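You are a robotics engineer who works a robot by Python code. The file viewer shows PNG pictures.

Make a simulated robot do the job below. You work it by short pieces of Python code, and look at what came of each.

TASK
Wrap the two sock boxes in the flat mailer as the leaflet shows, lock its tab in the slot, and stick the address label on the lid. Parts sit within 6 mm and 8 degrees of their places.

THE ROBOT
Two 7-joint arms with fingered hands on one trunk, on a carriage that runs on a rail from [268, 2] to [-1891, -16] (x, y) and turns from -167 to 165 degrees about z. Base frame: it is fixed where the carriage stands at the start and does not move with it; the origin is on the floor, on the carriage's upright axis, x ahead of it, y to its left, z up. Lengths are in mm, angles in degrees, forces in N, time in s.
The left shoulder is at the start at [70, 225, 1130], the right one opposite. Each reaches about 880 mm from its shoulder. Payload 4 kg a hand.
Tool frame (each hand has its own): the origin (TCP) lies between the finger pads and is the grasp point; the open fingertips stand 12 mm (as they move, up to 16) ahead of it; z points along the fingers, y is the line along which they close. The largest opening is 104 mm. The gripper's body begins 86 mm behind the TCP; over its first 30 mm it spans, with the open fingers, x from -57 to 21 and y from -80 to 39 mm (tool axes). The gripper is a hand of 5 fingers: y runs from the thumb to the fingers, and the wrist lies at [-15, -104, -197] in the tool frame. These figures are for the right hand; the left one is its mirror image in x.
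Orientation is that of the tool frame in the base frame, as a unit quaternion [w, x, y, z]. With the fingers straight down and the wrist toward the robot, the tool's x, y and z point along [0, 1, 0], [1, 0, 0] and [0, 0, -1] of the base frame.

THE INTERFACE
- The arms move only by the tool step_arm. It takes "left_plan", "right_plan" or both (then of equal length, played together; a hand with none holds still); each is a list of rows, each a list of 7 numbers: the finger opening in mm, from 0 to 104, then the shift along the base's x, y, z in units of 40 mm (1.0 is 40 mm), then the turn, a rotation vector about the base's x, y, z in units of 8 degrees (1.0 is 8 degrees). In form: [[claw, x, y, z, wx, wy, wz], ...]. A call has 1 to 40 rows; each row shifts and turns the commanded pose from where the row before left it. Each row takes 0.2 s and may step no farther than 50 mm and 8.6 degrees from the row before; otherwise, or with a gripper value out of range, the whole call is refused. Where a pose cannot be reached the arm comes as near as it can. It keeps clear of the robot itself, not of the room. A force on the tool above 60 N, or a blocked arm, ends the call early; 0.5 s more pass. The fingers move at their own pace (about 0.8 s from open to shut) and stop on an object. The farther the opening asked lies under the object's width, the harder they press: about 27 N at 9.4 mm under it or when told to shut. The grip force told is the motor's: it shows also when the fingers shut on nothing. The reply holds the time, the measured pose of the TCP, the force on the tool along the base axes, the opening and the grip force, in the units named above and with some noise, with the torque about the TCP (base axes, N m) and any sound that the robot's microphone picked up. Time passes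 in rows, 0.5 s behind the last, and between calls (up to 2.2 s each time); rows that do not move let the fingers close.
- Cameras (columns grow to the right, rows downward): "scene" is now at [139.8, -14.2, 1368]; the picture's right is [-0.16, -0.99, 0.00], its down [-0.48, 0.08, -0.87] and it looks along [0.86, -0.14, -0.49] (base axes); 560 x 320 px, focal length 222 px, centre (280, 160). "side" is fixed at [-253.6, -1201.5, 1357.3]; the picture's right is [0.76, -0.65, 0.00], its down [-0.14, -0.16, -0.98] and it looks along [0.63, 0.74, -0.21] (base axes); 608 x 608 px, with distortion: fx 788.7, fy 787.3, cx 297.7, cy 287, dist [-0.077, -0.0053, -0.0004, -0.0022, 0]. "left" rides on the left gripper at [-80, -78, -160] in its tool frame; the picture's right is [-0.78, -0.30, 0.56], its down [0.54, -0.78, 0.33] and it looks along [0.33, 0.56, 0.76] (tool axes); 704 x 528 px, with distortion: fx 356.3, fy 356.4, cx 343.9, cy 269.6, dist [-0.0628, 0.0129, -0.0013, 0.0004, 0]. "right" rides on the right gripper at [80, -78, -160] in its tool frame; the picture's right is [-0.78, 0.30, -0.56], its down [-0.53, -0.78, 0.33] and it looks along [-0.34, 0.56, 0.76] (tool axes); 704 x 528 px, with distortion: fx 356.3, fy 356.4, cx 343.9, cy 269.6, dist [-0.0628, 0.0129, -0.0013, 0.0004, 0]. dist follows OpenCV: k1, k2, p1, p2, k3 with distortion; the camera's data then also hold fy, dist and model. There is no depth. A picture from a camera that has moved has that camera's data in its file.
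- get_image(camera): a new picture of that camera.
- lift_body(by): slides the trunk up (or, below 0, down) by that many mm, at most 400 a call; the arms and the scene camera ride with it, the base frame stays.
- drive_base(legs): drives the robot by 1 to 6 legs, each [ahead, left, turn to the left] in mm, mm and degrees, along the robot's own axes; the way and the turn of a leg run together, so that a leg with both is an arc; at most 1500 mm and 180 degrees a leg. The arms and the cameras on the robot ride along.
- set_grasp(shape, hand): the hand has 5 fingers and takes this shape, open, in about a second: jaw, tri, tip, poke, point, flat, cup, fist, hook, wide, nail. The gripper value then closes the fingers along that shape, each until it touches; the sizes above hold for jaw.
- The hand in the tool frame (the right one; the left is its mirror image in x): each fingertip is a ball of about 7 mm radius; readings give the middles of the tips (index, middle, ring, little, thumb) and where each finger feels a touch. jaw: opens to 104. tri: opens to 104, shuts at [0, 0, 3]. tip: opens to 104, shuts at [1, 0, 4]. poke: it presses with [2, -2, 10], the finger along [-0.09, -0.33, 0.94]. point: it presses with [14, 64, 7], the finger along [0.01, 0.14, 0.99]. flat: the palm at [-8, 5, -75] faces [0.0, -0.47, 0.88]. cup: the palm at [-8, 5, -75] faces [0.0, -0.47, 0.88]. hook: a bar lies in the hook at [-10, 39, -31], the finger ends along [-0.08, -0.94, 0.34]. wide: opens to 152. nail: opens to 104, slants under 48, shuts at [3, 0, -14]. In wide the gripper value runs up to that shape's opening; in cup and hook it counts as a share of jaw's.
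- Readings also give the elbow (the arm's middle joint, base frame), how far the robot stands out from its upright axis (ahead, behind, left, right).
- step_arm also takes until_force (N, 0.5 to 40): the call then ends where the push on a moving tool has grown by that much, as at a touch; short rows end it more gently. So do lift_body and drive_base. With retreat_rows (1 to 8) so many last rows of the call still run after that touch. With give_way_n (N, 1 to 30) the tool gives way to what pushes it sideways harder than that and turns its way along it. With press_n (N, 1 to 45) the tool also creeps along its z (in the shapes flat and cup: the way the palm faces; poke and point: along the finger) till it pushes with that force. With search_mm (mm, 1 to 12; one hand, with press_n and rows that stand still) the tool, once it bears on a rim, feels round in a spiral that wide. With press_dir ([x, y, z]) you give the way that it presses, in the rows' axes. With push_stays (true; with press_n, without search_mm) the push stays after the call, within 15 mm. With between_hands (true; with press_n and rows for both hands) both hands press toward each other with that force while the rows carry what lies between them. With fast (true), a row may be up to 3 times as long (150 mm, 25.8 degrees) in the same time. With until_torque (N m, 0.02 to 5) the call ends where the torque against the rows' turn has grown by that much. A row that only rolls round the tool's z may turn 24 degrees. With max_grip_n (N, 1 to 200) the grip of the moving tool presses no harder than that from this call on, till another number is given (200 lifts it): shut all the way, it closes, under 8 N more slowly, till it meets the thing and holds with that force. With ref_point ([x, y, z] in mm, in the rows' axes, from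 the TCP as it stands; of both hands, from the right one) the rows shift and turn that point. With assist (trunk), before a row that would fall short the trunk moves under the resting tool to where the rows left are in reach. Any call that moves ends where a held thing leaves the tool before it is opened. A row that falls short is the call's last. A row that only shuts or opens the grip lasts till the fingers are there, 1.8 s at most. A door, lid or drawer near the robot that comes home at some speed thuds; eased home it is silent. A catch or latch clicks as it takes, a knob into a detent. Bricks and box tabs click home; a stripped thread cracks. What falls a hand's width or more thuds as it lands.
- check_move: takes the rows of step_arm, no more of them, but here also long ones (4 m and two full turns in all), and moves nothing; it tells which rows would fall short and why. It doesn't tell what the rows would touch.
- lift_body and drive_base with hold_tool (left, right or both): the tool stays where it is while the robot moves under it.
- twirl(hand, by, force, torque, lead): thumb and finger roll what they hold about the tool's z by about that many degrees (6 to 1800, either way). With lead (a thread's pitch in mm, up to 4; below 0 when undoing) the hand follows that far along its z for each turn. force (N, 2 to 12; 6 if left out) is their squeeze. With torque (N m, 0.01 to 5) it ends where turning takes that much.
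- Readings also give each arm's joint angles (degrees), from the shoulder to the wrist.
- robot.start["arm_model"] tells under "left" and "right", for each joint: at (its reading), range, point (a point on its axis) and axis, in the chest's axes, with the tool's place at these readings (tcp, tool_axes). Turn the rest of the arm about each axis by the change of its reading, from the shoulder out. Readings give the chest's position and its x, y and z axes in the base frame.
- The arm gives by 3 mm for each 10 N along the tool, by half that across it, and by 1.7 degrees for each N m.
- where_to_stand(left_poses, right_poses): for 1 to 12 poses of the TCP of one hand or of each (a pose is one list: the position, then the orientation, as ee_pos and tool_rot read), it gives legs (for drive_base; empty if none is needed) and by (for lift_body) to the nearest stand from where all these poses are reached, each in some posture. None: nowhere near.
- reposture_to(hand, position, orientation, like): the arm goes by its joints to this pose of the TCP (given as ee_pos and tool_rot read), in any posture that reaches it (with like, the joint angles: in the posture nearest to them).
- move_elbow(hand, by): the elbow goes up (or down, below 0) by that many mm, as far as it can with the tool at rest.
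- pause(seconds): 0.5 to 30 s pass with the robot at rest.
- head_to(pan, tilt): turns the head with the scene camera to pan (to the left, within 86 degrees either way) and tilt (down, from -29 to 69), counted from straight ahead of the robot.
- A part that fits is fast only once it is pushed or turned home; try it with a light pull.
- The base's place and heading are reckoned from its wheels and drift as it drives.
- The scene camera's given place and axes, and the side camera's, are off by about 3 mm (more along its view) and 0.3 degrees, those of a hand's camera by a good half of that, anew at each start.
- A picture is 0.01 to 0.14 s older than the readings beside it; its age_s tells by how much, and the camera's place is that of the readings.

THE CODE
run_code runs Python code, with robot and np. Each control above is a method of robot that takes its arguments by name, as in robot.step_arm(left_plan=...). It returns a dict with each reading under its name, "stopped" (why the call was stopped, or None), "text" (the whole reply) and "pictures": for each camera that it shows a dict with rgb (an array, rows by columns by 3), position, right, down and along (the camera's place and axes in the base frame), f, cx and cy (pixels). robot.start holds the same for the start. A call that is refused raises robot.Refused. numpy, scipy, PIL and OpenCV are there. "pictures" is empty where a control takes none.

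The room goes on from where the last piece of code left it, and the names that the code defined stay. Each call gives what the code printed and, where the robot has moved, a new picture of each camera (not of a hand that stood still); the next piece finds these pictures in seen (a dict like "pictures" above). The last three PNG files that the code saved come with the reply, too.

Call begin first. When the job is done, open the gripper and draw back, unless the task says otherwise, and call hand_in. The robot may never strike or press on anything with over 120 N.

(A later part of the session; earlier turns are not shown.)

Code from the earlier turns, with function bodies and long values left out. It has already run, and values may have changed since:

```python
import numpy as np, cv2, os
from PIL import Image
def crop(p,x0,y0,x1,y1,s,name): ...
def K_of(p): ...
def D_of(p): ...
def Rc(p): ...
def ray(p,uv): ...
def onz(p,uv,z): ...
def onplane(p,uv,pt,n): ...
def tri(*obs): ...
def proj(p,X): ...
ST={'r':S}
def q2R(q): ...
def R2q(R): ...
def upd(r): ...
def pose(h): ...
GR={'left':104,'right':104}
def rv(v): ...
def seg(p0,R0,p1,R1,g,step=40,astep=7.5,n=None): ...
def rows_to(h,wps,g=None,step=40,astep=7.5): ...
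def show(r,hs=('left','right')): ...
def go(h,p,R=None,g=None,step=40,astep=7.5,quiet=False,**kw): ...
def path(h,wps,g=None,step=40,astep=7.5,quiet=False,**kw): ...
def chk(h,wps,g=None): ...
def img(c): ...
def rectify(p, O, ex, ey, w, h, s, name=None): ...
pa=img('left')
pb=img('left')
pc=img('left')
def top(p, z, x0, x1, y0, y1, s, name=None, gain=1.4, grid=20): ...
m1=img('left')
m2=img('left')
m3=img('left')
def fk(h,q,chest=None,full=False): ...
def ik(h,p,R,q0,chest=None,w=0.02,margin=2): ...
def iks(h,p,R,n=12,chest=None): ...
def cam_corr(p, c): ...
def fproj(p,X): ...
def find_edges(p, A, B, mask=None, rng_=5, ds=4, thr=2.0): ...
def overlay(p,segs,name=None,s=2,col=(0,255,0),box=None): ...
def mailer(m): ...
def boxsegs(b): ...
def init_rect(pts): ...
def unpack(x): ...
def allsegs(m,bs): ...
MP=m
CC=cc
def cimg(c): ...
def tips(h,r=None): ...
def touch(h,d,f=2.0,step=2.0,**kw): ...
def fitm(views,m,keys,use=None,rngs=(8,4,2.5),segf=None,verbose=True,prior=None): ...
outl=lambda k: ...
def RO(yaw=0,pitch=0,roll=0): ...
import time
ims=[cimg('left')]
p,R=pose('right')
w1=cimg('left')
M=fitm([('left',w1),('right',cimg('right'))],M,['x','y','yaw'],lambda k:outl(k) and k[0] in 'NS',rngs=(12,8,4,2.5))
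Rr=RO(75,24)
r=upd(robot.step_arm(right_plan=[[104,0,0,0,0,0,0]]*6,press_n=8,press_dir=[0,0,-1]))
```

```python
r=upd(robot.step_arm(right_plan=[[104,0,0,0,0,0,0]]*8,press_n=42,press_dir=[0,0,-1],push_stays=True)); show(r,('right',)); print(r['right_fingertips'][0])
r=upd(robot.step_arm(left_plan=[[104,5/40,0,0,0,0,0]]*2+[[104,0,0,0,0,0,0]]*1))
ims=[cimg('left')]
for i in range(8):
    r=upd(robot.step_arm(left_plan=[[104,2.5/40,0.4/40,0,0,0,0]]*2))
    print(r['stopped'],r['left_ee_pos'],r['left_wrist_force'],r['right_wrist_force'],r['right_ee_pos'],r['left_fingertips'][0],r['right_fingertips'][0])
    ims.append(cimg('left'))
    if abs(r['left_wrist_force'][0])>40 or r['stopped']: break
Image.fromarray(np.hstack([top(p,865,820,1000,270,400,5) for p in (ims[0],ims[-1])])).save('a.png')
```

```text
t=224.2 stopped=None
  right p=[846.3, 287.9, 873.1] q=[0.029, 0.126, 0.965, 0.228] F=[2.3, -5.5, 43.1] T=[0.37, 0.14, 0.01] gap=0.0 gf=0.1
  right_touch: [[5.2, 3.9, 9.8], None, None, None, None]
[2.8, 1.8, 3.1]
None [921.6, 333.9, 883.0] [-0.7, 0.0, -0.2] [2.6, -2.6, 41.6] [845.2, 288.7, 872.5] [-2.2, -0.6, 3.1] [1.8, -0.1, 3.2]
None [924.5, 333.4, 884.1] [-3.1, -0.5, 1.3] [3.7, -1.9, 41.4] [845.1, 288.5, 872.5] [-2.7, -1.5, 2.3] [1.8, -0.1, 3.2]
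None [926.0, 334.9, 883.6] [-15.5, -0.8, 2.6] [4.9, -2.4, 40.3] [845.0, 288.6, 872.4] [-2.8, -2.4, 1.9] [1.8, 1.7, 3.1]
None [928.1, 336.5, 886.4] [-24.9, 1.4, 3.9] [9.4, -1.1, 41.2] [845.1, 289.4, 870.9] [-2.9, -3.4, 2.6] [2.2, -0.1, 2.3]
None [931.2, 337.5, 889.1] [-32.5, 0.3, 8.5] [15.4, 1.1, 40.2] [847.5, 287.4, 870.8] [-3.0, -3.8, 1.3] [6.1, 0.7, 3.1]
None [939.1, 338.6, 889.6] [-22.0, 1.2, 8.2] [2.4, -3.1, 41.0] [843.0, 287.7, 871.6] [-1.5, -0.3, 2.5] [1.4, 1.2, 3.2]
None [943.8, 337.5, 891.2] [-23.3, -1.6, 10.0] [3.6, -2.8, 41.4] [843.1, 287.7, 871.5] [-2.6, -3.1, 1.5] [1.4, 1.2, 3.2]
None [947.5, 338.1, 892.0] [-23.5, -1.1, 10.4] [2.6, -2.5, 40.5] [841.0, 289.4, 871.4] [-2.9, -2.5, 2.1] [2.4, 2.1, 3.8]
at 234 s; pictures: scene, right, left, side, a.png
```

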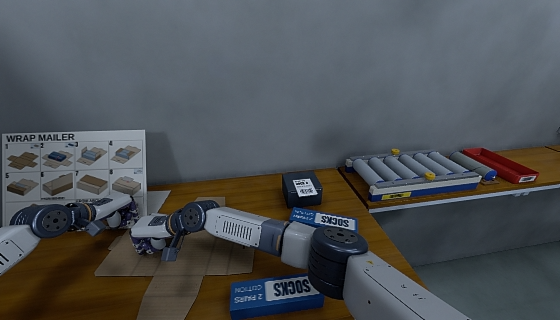

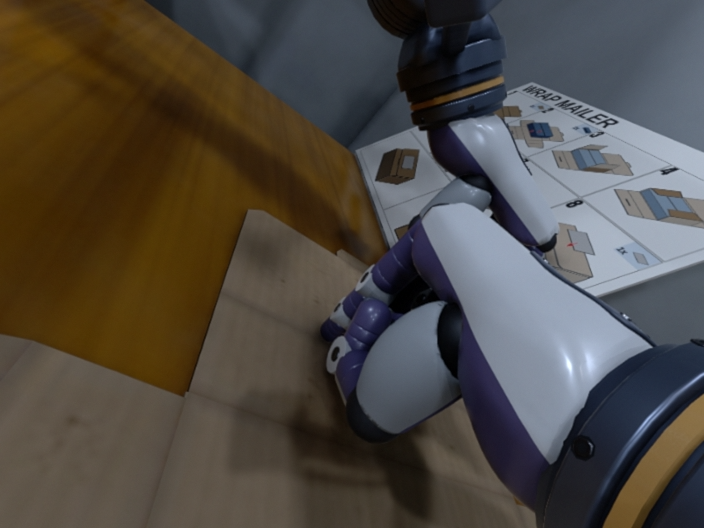

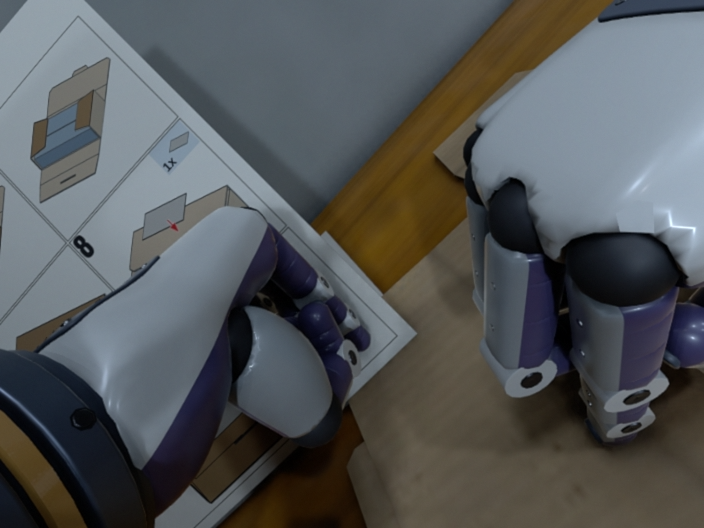

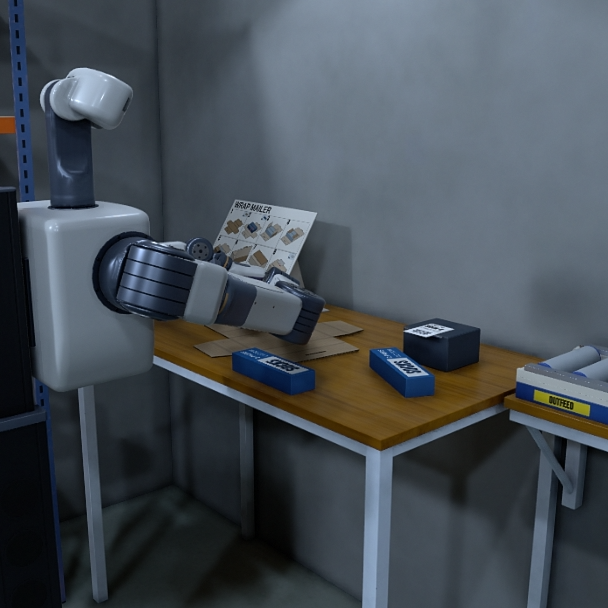

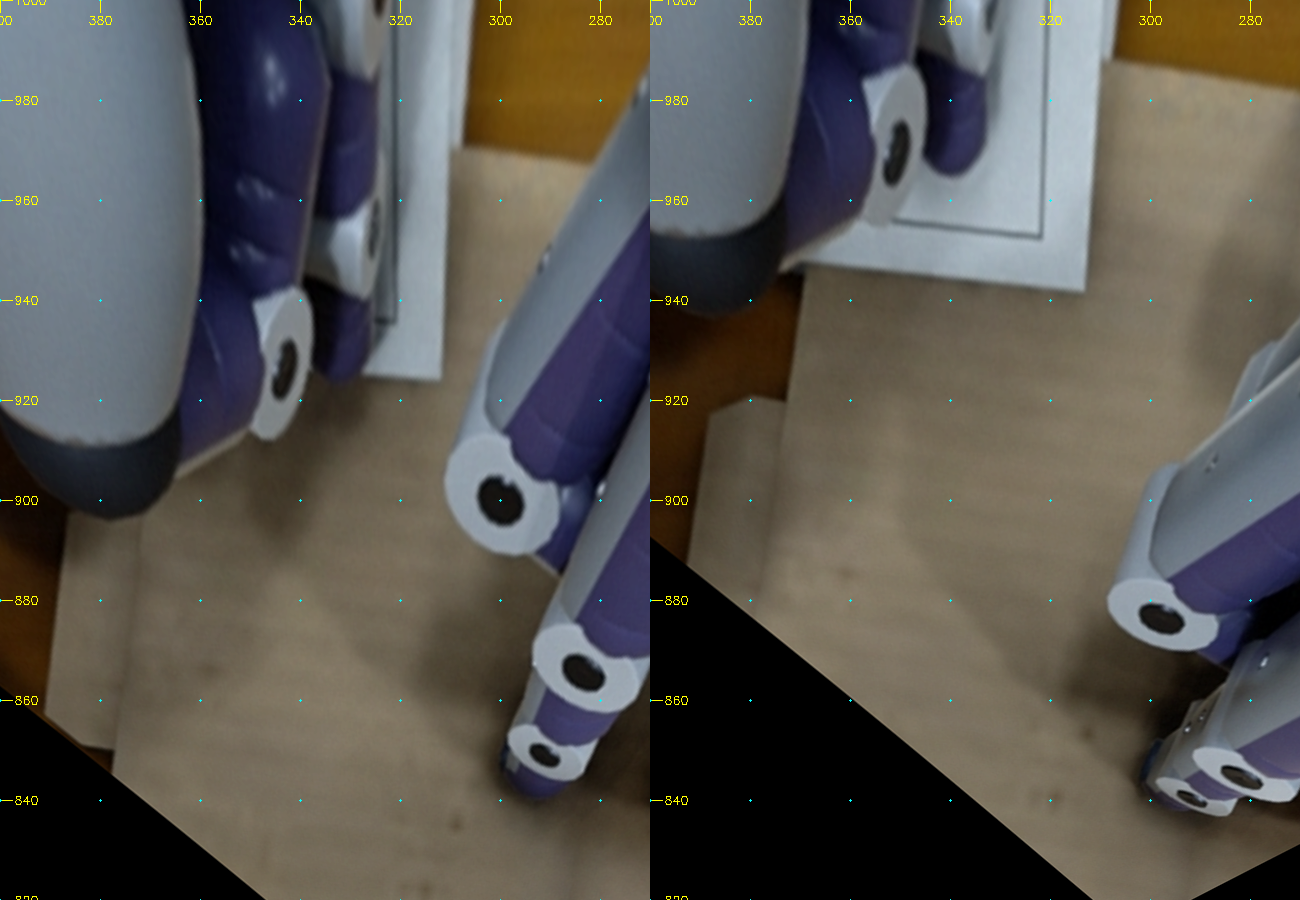

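```python
p,R=pose('left'); r=go('left',p+[-20,5,5],RO(-25,20))
r=upd(robot.step_arm(right_plan=[[104,0,0,10/40,0,0,0]]*5)); show(r,('right',))
r=go('right',(800,40,1010),RO(60,15))
r=go('left',(850,440,980),RO(-10,10)); v1=cimg('left'); v2=cimg('right')
M.update(x=866,y=166,yaw=-9)
M=fitm([('left',v1),('right',v2)],M,['x','y','yaw'],lambda k:outl(k) and k[0] in 'NS',rngs=(12,8,4,2.5))
top(v2,863,620,1200,-80,760,1.6,'a.png',grid=40)
```

```text
t=234.7 stopped=None
  left p=[934.1, 343.8, 889.8] q=[0.143, 0.831, 0.53, 0.087] F=[-10.6, -1.6, 3.6] T=[-0.03, 0.02, -0.04] gap=0.0 gf=0.0
  left_touch: [[5.2, 14.9, 12.4], None, None, None, None]
  right_touch: [[4.3, 2.3, 10.1], None, None, None, None]
t=236.6 stopped=None
  right p=[844.9, 289.1, 888.8] q=[0.026, 0.124, 0.97, 0.208] F=[0.4, -0.6, -0.9] T=[0.02, 0.0, 0.01] gap=0.0 gf=0.1
t=239.2 stopped=None
  right p=[801.1, 43.9, 1009.6] q=[0.034, 0.259, 0.957, 0.125] F=[-1.3, 0.2, 0.0] T=[0.03, -0.01, 0.03] gap=0.0 gf=0.0
t=241.7 stopped=None
  left p=[846.2, 437.3, 982.0] q=[0.066, 0.765, 0.638, 0.06] F=[-0.7, 0.0, 0.8] T=[0.0, -0.01, -0.01] gap=0.0 gf=0.1
{'x': 873.3, 'y': 163.3, 'yaw': -8.4} n 107 med 0.03
at 242 s; pictures: scene, right, left, side, a.png
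```

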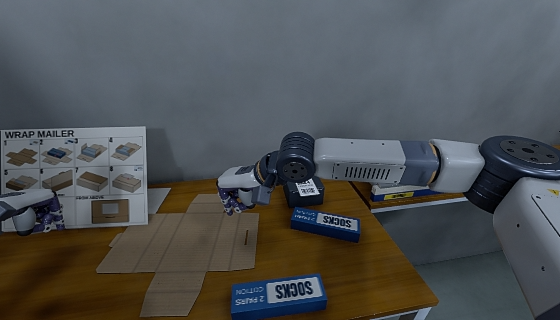

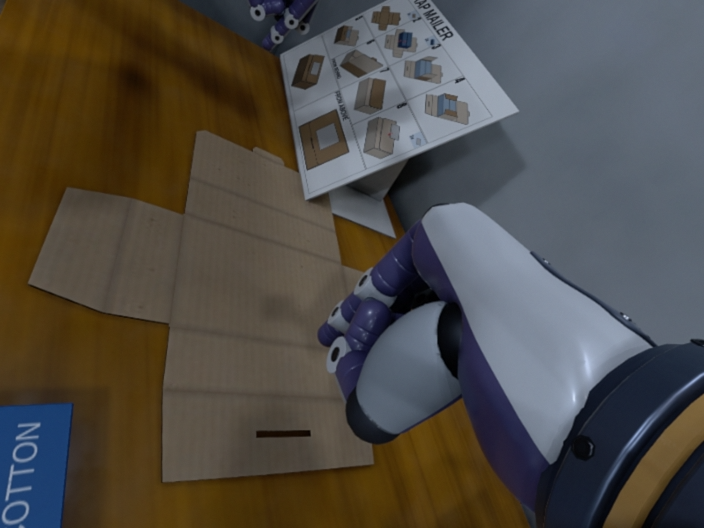

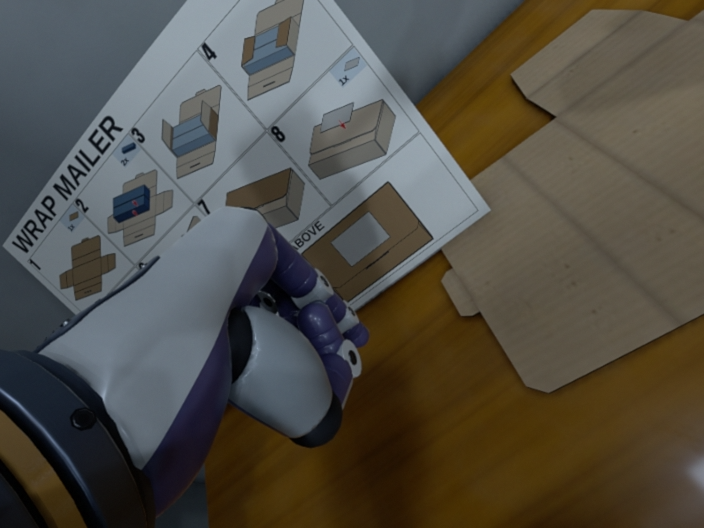

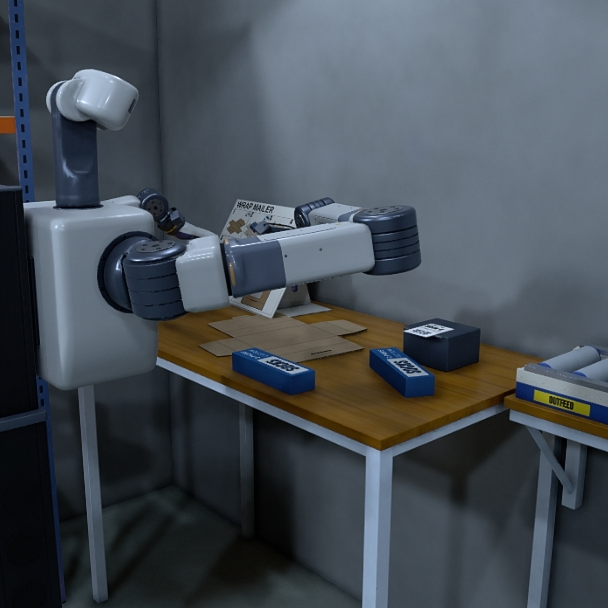

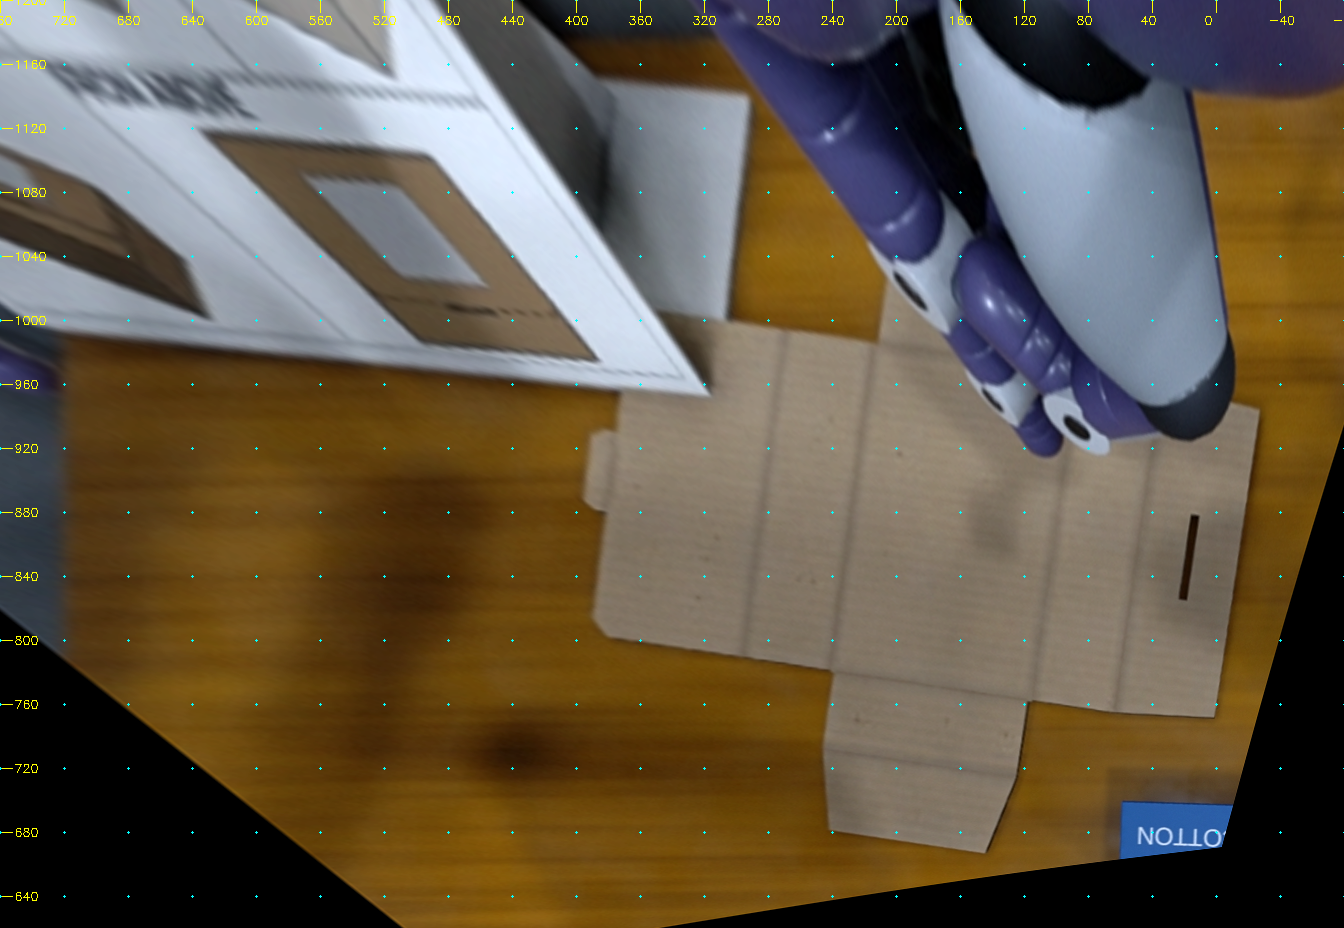

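```python
def mp(u,v,z=None,m=None):
    m=m or M; p=np.array([m['x'],m['y'],m['z']])+rv([0,0,m['yaw']])@np.array([u,v,0.])
    if z is not None: p[2]=z
    return p
Rl=RO(-15,22)
r=path('left',[((930,350,910),Rl),((940,345,882),Rl)])
r=touch('left',(22,0,0),1.5,2)
Rr=RO(5,28)
c=mp(102.6+12,-95,900); print(c)
r=path('right',[(c+[-40,0,40],Rr),(c,Rr),(c-[0,0,20],Rr)]); print(r['right_elbow'],r['right_joint angles'])
r=touch('right',(0,0,-14),2.0,1.5); print(tips('right')[0])
```

```text
t=243.8 stopped=None
  left p=[939.3, 347.2, 882.0] q=[0.15, 0.779, 0.599, 0.115] F=[-0.4, 0.5, 0.6] T=[-0.01, 0.01, 0.01] gap=0.0 gf=0.1
t=245.9 stopped=stopped in row 8 (left hand): the force on the tool changed by as much as was asked; the commanded pose now lies on the row's line, as far along as the tool got
  left p=[950.4, 344.6, 883.2] q=[0.15, 0.779, 0.598, 0.114] F=[-0.6, -0.8, 0.7] T=[0.03, 0.0, 0.05] gap=0.0 gf=0.0
  left_touch: [[-5.0, 3.9, 11.4], None, None, None, None]
[972.7  52.5 900. ]
t=248.7 stopped=None
  right p=[973.5, 53.7, 881.2] q=[0.164, 0.656, 0.715, 0.177] F=[0.4, 0.2, 0.3] T=[0.03, -0.01, -0.02] gap=0.0 gf=0.1
[656.5, -260.3, 1069.3] [79.2, 9.7, -96.8, 76.2, 14.3, -61.0, 88.7]
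t=251.5 stopped=stopped in row 10 (right hand): the force on the tool changed by as much as was asked; the commanded pose now lies on the row's line, as far along as the tool got
  right p=[972.9, 52.8, 867.9] q=[0.164, 0.656, 0.715, 0.178] F=[0.6, 0.3, 1.1] T=[-0.01, 0.01, 0.02] gap=0.0 gf=0.0
  right_touch: [[2.2, -2.1, 7.8], None, None, None, None]
[975.   54.6 865.7]
at 252 s; pictures: scene, right, left, side
```

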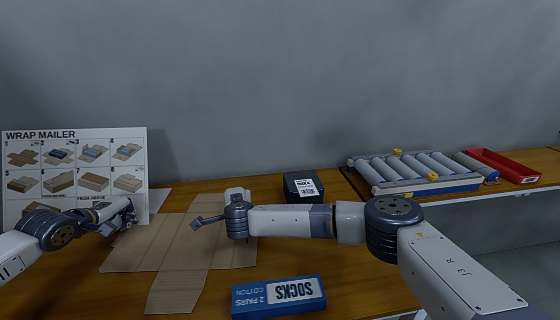

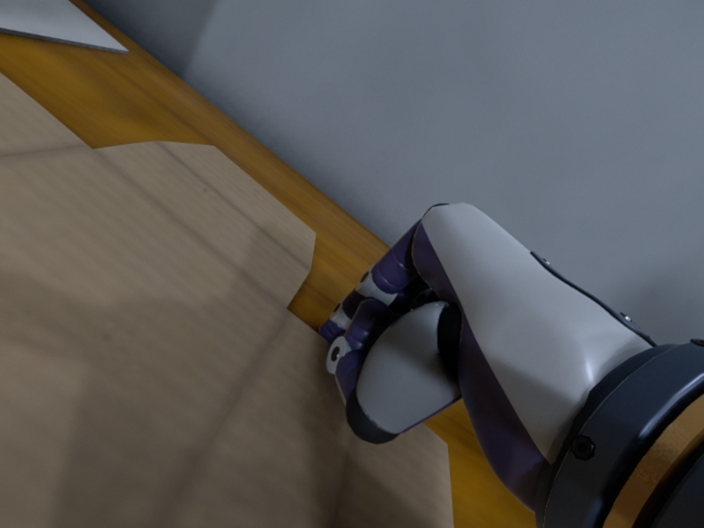

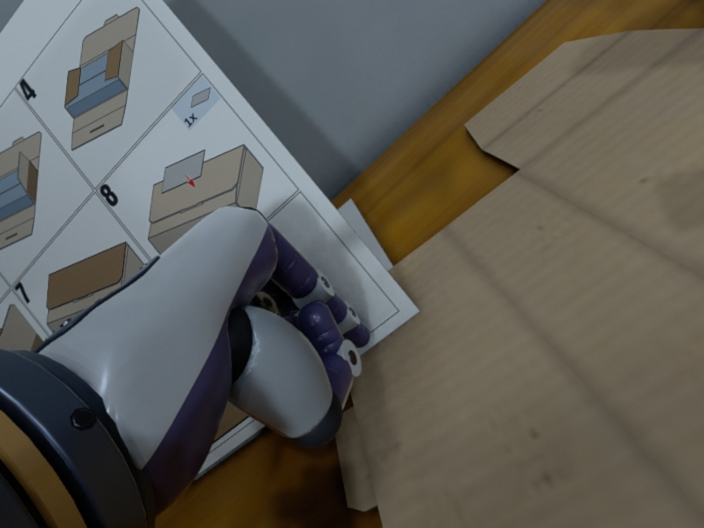

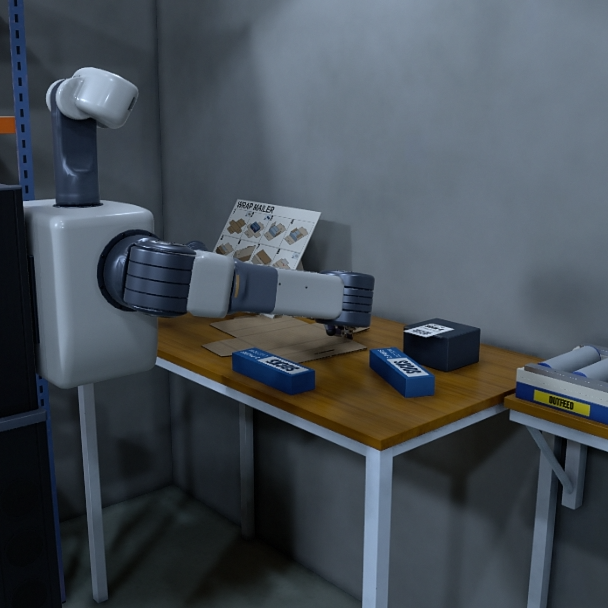

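```python
ims=[cimg('left')]
for i in range(9):
    r=upd(robot.step_arm(right_plan=[[104,-3/40,0.1/40,0,0,0,0]]*2))
    print(r['stopped'],r['right_ee_pos'],r['right_wrist_force'],r['right_fingertips'][0],'|',r['left_ee_pos'],r['left_wrist_force'])
    if abs(r['right_wrist_force'][0])>20 or abs(r['left_wrist_force'][0])>40 or r['stopped']: break
ims.append(cimg('left'))
Image.fromarray(np.hstack([top(p,865,840,1030,240,410,4) for p in (ims[0],ims[-1])])).save('a.png')
```

```text
None [967.0, 52.7, 868.9] [1.5, 0.9, 0.3] [1.8, 2.4, 3.3] | [950.8, 345.4, 884.0] [-0.4, -0.8, -0.3]
None [960.4, 52.3, 867.6] [2.0, 1.1, 1.1] [1.5, 1.4, 3.1] | [950.7, 346.2, 883.8] [-1.8, -0.1, -0.8]
None [955.9, 53.0, 868.7] [2.8, -0.8, 0.6] [2.4, 2.7, 4.0] | [951.2, 345.5, 885.3] [-4.0, 0.8, 1.9]
None [948.9, 51.7, 868.7] [7.5, 0.7, 0.4] [1.7, 4.9, 5.0] | [949.8, 346.1, 884.7] [-9.5, 0.7, 2.4]
None [945.2, 52.7, 870.0] [11.9, 1.3, 2.8] [1.8, 1.6, 3.0] | [945.5, 348.1, 885.3] [-15.2, 2.6, 3.2]
None [934.5, 53.8, 873.1] [2.5, 0.3, 6.4] [3.0, -2.2, 1.8] | [947.8, 346.1, 887.4] [-11.1, 0.1, 4.4]
None [931.0, 53.9, 872.9] [3.6, -1.3, 5.1] [2.5, -2.1, 1.8] | [948.0, 344.9, 886.0] [-10.3, 0.0, 4.5]
None [924.7, 54.5, 873.1] [2.7, 0.8, 5.9] [2.5, -2.1, 1.8] | [946.7, 345.6, 885.8] [-9.7, -1.0, 3.9]
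None [920.2, 54.3, 872.7] [2.5, 0.3, 4.6] [1.8, -0.4, 3.2] | [949.1, 344.7, 885.2] [-6.9, -0.7, 3.2]
at 260 s; pictures: scene, right, side, a.png
```

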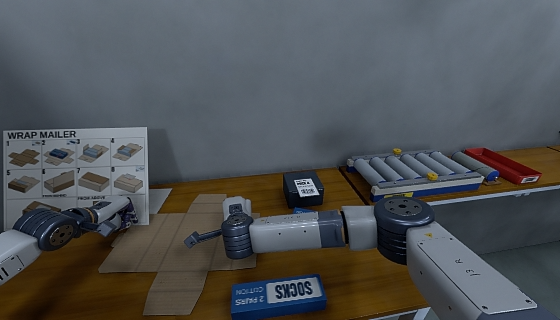

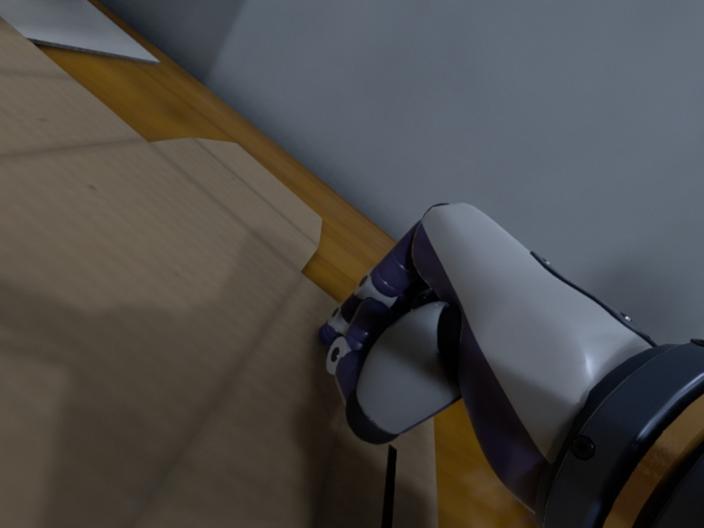

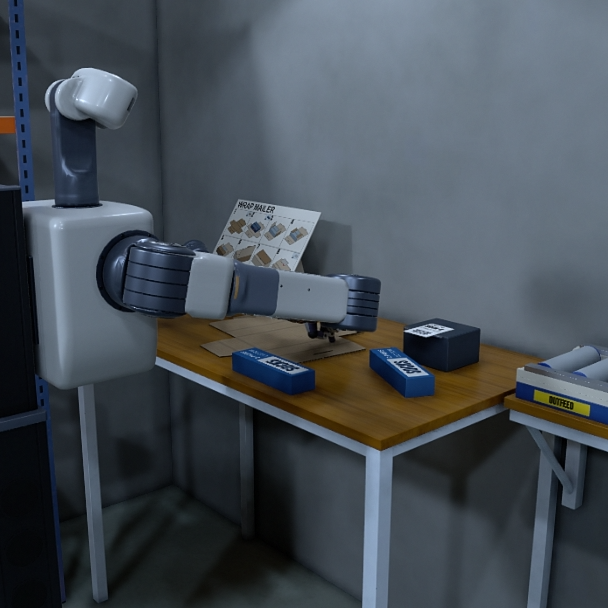

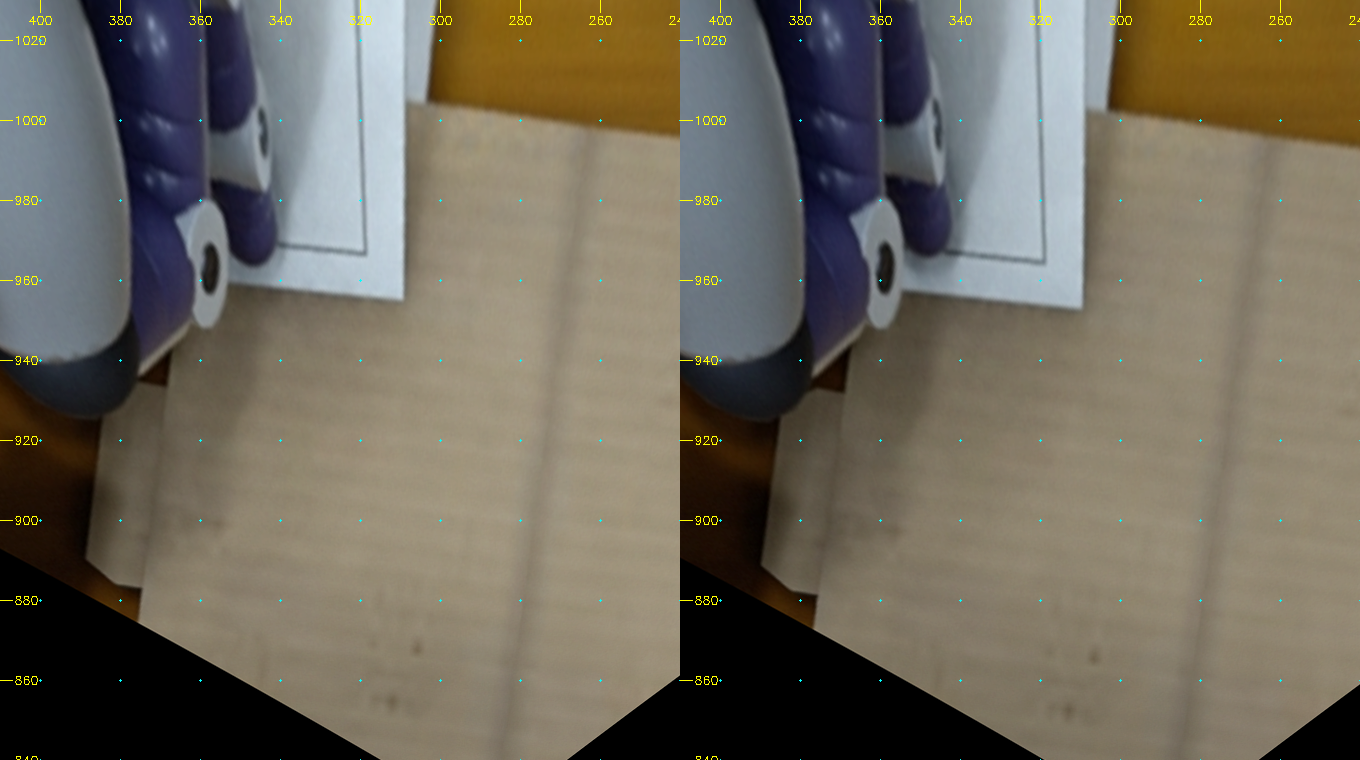

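```python
r=upd(robot.step_arm(right_plan=[[104,0,0,10/40,0,0,0]]*4,left_plan=[[104,-6/40,0,2/40,0,0,0]]*4)); show(r)
u1,u2=v1,v2
r=go('right',(800,40,1010),RO(60,15))
r=go('left',(846,437,982),RO(-10,10)); v1=cimg('left'); v2=cimg('right')
def leaf(l):
    R=rv([0,0,l['yaw']])@rv([l['roll'],0,0]); O=np.array([l['x'],l['y'],l['z']]); e=R@np.array([0,1.,0]); t=np.radians(l['tilt']); s=R@np.array([np.cos(t),0,np.sin(t)])
    c=[O,O+e*l['w'],O+e*l['w']+s*l['h'],O+s*l['h']]
    return {i:(c[i],c[(i+1)%4]) for i in range(4)}
L0=dict(x=949,y=299,z=865,yaw=4.8,roll=0,tilt=60,w=425,h=300)
V0=[('left',cam_corr(p,CC['left'])) for p in (m1,m2,m3,pa,pb,pc)]
L0=fitm(V0,L0,list(L0),segf=leaf,rngs=(6,4,2.5))
Ma=fitm(V0[:3],MP,['x','y','yaw','aB','aB2','aF','aF2'],outl,rngs=(4,2.5))
def relpose(Mm,Ll):
    d=rv([0,0,-Mm['yaw']])@np.array([Ll['x']-Mm['x'],Ll['y']-Mm['y'],0]); return 'depth %.1f width %.1f angle %.2f'%(102.6-d[0],215.3-d[1],Ll['yaw']-Mm['yaw'])
print(relpose(Ma,L0))
LL=dict(L0,x=953,y=312,yaw=-5.2)
for VV in([('left',u1),('right',u2)],[('left',v1),('right',v2)]):
    LL=fitm(VV,LL,['x','y','yaw'],segf=leaf,rngs=(8,4,2.5)); M=fitm(VV,M,['x','y','yaw','aB','aB2'],lambda k:outl(k) and k[0]!='F',rngs=(8,4,2.5)); print(relpose(M,LL))
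Image.fromarray(np.hstack([overlay(p,list(mailer(M).values())+list(leaf(LL).values()),s=1) for p in(v1,v2)])).save('a.png')
```

```text
t=261.7 stopped=None
  left p=[926.2, 345.7, 892.4] q=[0.152, 0.779, 0.598, 0.115] F=[-0.4, -0.4, -0.1] T=[-0.01, 0.04, 0.02] gap=0.0 gf=0.1
  right p=[919.3, 55.7, 907.4] q=[0.165, 0.656, 0.715, 0.178] F=[-0.7, 0.1, -0.3] T=[-0.03, 0.0, 0.02] gap=0.0 gf=0.1
t=263.9 stopped=None
  right p=[797.9, 38.6, 1010.1] q=[0.032, 0.256, 0.958, 0.126] F=[0.2, 0.0, -0.4] T=[-0.03, 0.0, 0.0] gap=0.0 gf=0.0
t=265.3 stopped=None
  left p=[845.5, 438.7, 983.4] q=[0.066, 0.764, 0.639, 0.054] F=[0.4, 0.2, -0.1] T=[-0.02, 0.02, 0.03] gap=0.0 gf=0.1
{'x': 946.1, 'y': 297.0, 'z': 863.5, 'yaw': 5.1, 'roll': 0.0, 'tilt': 59.3, 'w': 421.1, 'h': 302.8} n 612 med 0.39
{'x': 891.9, 'y': 136.5, 'yaw': 1.6, 'aB': 4.6, 'aB2': -6.8, 'aF': 3.4, 'aF2': -2.8} n 413 med 0.54
depth 44.1 width 56.4 angle 3.58
{'x': 950.2, 'y': 312.0, 'yaw': -5.8} n 393 med 0.74
{'x': 873.2, 'y': 163.2, 'yaw': -8.4, 'aB': 10.0, 'aB2': -14.7} n 199 med 0.2
depth 48.2 width 56.9 angle 2.58
{'x': 948.7, 'y': 308.9, 'yaw': -5.9} n 342 med 0.28
{'x': 876.7, 'y': 159.0, 'yaw': -7.8, 'aB': 8.0, 'aB2': -12.8} n 206 med 0.5
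depth 51.7 width 57.0 angle 1.90
at 265 s; pictures: scene, right, left, side, a.png
```

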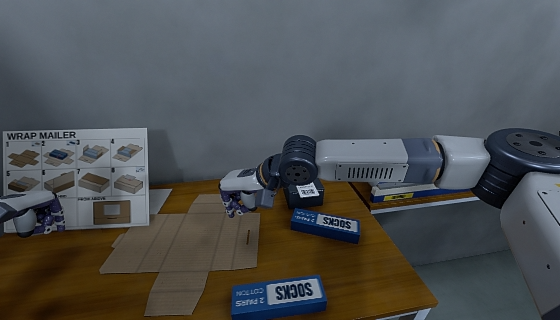

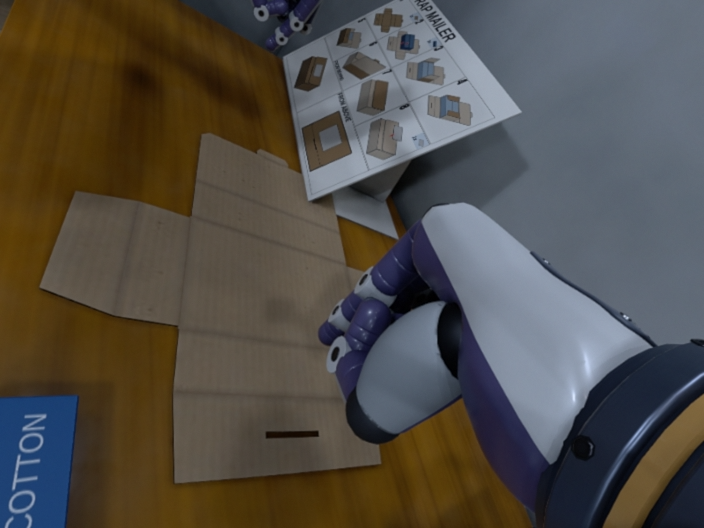

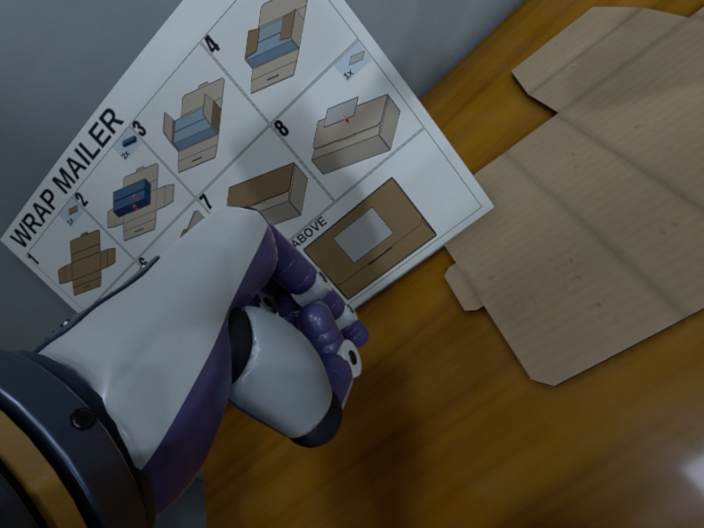

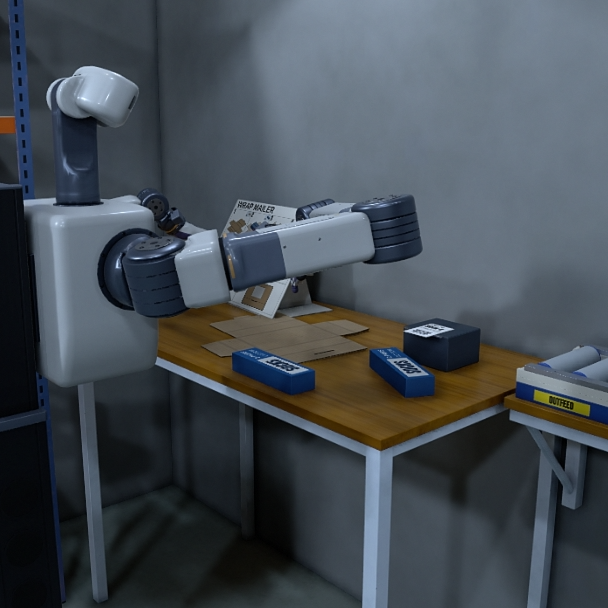

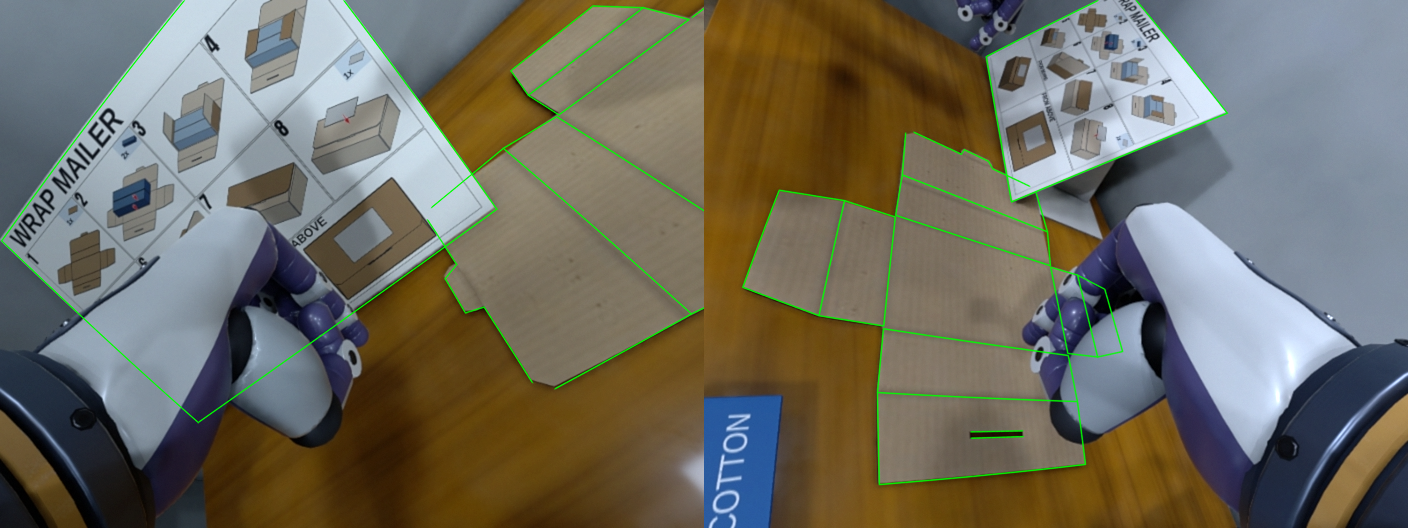

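```python
def meas(VV=None,v=False):
    global LL,M
    VV=VV or [('left',cimg('left')),('right',cimg('right'))]
    LL=fitm(VV,LL,['x','y','yaw'],segf=leaf,rngs=(6,4,2.5),verbose=v); M=fitm(VV,M,['x','y','yaw','aB','aB2'],lambda k:outl(k) and k[0]!='F',rngs=(6,4,2.5),verbose=v)
    print('t',ST['r']['time_s'],relpose(M,LL),'| M',[round(M[k],1) for k in('x','y','yaw','aB','aB2')],'L',[round(LL[k],1) for k in('x','y','yaw')]); return VV
A=meas()
for i in range(3):
    upd(robot.pause(seconds=7)); Bv=meas()
Image.fromarray(np.hstack([top(p[0][1],865,840,1030,240,410,4) for p in (A,Bv)])).save('a.png')
```

```text
t 265.3 depth 52.0 width 56.5 angle 2.00 | M [876.8, 158.7, -7.9, 5.9, -9.5] L [948.7, 309.0, -5.9]
t 272.5 depth 53.0 width 56.5 angle 1.68 | M [877.0, 158.4, -7.8, 6.4, -10.3] L [947.6, 309.0, -6.1]
t 280.0 depth 54.2 width 56.1 angle 1.43 | M [877.2, 157.9, -7.7, 5.5, -8.8] L [946.5, 309.2, -6.3]
t 287.1 depth 55.0 width 56.0 angle 1.15 | M [877.2, 157.7, -7.6, 5.9, -9.5] L [945.3, 309.3, -6.4]
at 287 s; pictures: scene, side, a.png
```

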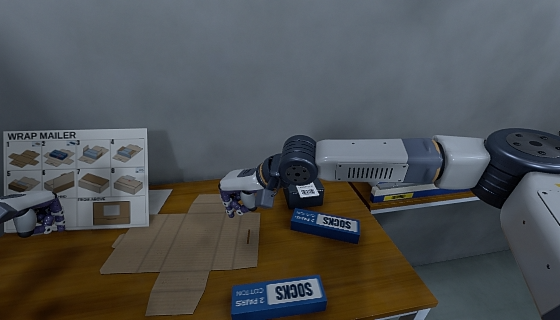

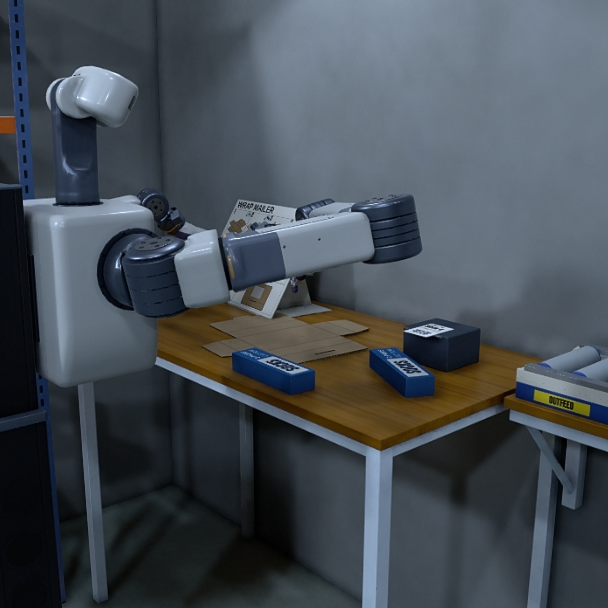

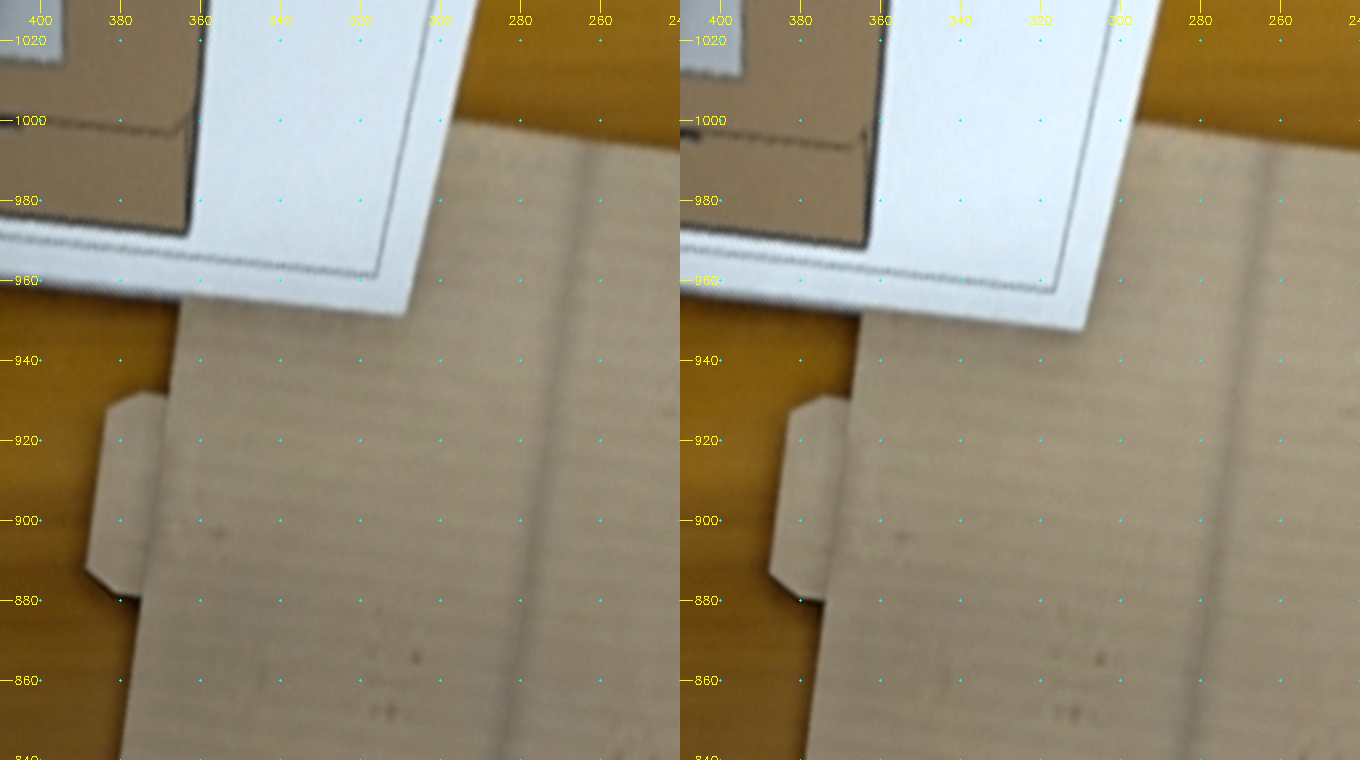

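```python
def both(pl_=None,Rl_=None,pr_=None,Rr_=None,gl=None,gr=None,step=40,astep=7.5,quiet=False,**kw):
    a,Ra=pose('left');b,Rb=pose('right')
    if gl is not None: GR['left']=gl
    if gr is not None: GR['right']=gr
    tl=(a if pl_ is None else np.array(pl_,float),Ra if Rl_ is None else Rl_);tr=(b if pr_ is None else np.array(pr_,float),Rb if Rr_ is None else Rr_)
    n=max(len(seg(a,Ra,*tl,0,step,astep)),len(seg(b,Rb,*tr,0,step,astep)))
    r=upd(robot.step_arm(left_plan=seg(a,Ra,*tl,GR['left'],n=n),right_plan=seg(b,Rb,*tr,GR['right'],n=n),**kw))
    if not quiet: show(r)
    return r
Rl=RO(-10,22);Rr=RO(-3,28)
c=mp(98+11,-160,900); print(c)
r=both((925,335,905),Rl,c+[-10,0,15],Rr)
r=both((941,332,880),Rl,c-[0,0,26],Rr); print(r['right_elbow'])
r=upd(robot.step_arm(right_plan=[[104,0,0,0,0,0,0]]*4,press_n=15,press_dir=[0,0,-1]));show(r)
for i in range(12):
    r=upd(robot.step_arm(right_plan=[[104,-3/40,0.4/40,0,0,0,0]]*2,press_n=20,press_dir=[0,0,-1]))
    print(r['time_s'],r['stopped'],r['right_ee_pos'],r['right_wrist_force'],r['right_fingertips'][0],'|',r['left_ee_pos'],r['left_wrist_force'])
    if np.linalg.norm(r['right_wrist_force'])>48 or np.linalg.norm(r['left_wrist_force'])>48 or r['stopped'] or r['right_ee_pos'][2]>872: break
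w1=cimg('left'); top(w1,865,840,1030,240,410,5,'a.png')
```

```text
[964.2 -15.3 900. ]
t=289.5 stopped=None
  left p=[926.1, 332.1, 903.5] q=[0.147, 0.75, 0.633, 0.123] F=[0.7, -0.2, 0.1] T=[0.04, 0.0, 0.01] gap=0.0 gf=0.0
  right p=[954.9, -14.6, 917.6] q=[0.176, 0.706, 0.666, 0.164] F=[0.3, 0.0, 0.1] T=[-0.04, -0.01, 0.05] gap=0.0 gf=0.0
t=290.6 stopped=None
  left p=[941.9, 335.0, 880.5] q=[0.146, 0.752, 0.631, 0.122] F=[-0.6, -0.1, 0.8] T=[-0.02, 0.0, 0.01] gap=0.0 gf=0.0
  right p=[965.1, -15.4, 873.5] q=[0.174, 0.702, 0.67, 0.168] F=[0.0, -1.0, -0.3] T=[0.0, 0.02, -0.01] gap=0.0 gf=0.1
[645.5, -304.0, 1074.1]
t=291.7 stopped=None
  left p=[941.1, 333.2, 882.9] q=[0.147, 0.752, 0.631, 0.124] F=[0.2, 1.0, 0.0] T=[0.01, -0.01, 0.02] gap=0.0 gf=0.0
  right p=[963.5, -14.7, 867.5] q=[0.176, 0.702, 0.668, 0.174] F=[-2.6, -0.5, 13.8] T=[0.04, -0.07, 0.0] gap=0.0 gf=0.1
  right_touch: [[3.9, 3.2, 10.3], None, None, None, None]
292.7 None [958.9, -13.4, 865.9] [-1.2, -0.5, 16.7] [0.8, 7.0, 5.5] | [941.1, 333.2, 883.1] [-0.6, -0.5, 0.0]
293.8 None [956.4, -14.7, 864.5] [4.4, 0.0, 17.0] [1.3, 9.1, 5.3] | [941.5, 333.5, 882.7] [0.1, -0.3, 0.1]
294.7 None [950.9, -13.4, 865.6] [7.5, 1.5, 21.2] [1.9, -0.5, 2.7] | [941.3, 333.5, 882.9] [-0.5, 0.6, 0.8]
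295.6 None [944.7, -13.9, 865.7] [8.1, 0.4, 20.2] [1.4, 2.3, 3.4] | [940.9, 333.6, 883.0] [-2.2, 1.4, 1.8]
296.7 None [940.6, -12.9, 867.1] [9.0, -1.0, 18.3] [2.1, 2.5, 3.7] | [940.8, 333.4, 883.4] [-4.6, 1.3, 0.9]
297.6 None [932.9, -11.9, 867.0] [9.7, -1.0, 19.6] [2.1, 2.0, 4.4] | [941.1, 334.6, 881.9] [-2.9, 1.4, 0.8]
298.6 None [928.8, -11.4, 866.4] [12.9, -1.1, 18.5] [0.6, 4.8, 4.6] | [938.3, 335.4, 882.0] [-10.3, 1.8, 1.9]
299.5 None [922.6, -12.0, 867.7] [17.6, -1.0, 18.6] [2.0, 2.8, 4.2] | [936.2, 336.2, 883.5] [-17.1, 3.6, 4.9]
300.5 None [918.0, -11.0, 865.3] [20.8, -1.2, 18.7] [0.5, 4.8, 4.4] | [933.8, 336.8, 883.3] [-21.7, 4.1, 5.0]
301.4 None [912.0, -9.9, 863.8] [20.1, -1.8, 16.9] [0.4, 8.4, 5.3] | [933.7, 336.4, 883.9] [-23.9, 4.9, 6.0]
302.3 None [907.7, -9.2, 863.8] [24.3, -1.5, 16.4] [0.0, 12.6, 6.0] | [934.6, 337.2, 884.9] [-26.8, 5.5, 6.2]
303.3 None [902.3, -8.4, 862.5] [24.4, -0.5, 18.0] [-0.4, 14.9, 5.0] | [932.6, 337.9, 885.1] [-28.0, 5.4, 8.0]
at 303 s; pictures: scene, right, left, side, a.png
```

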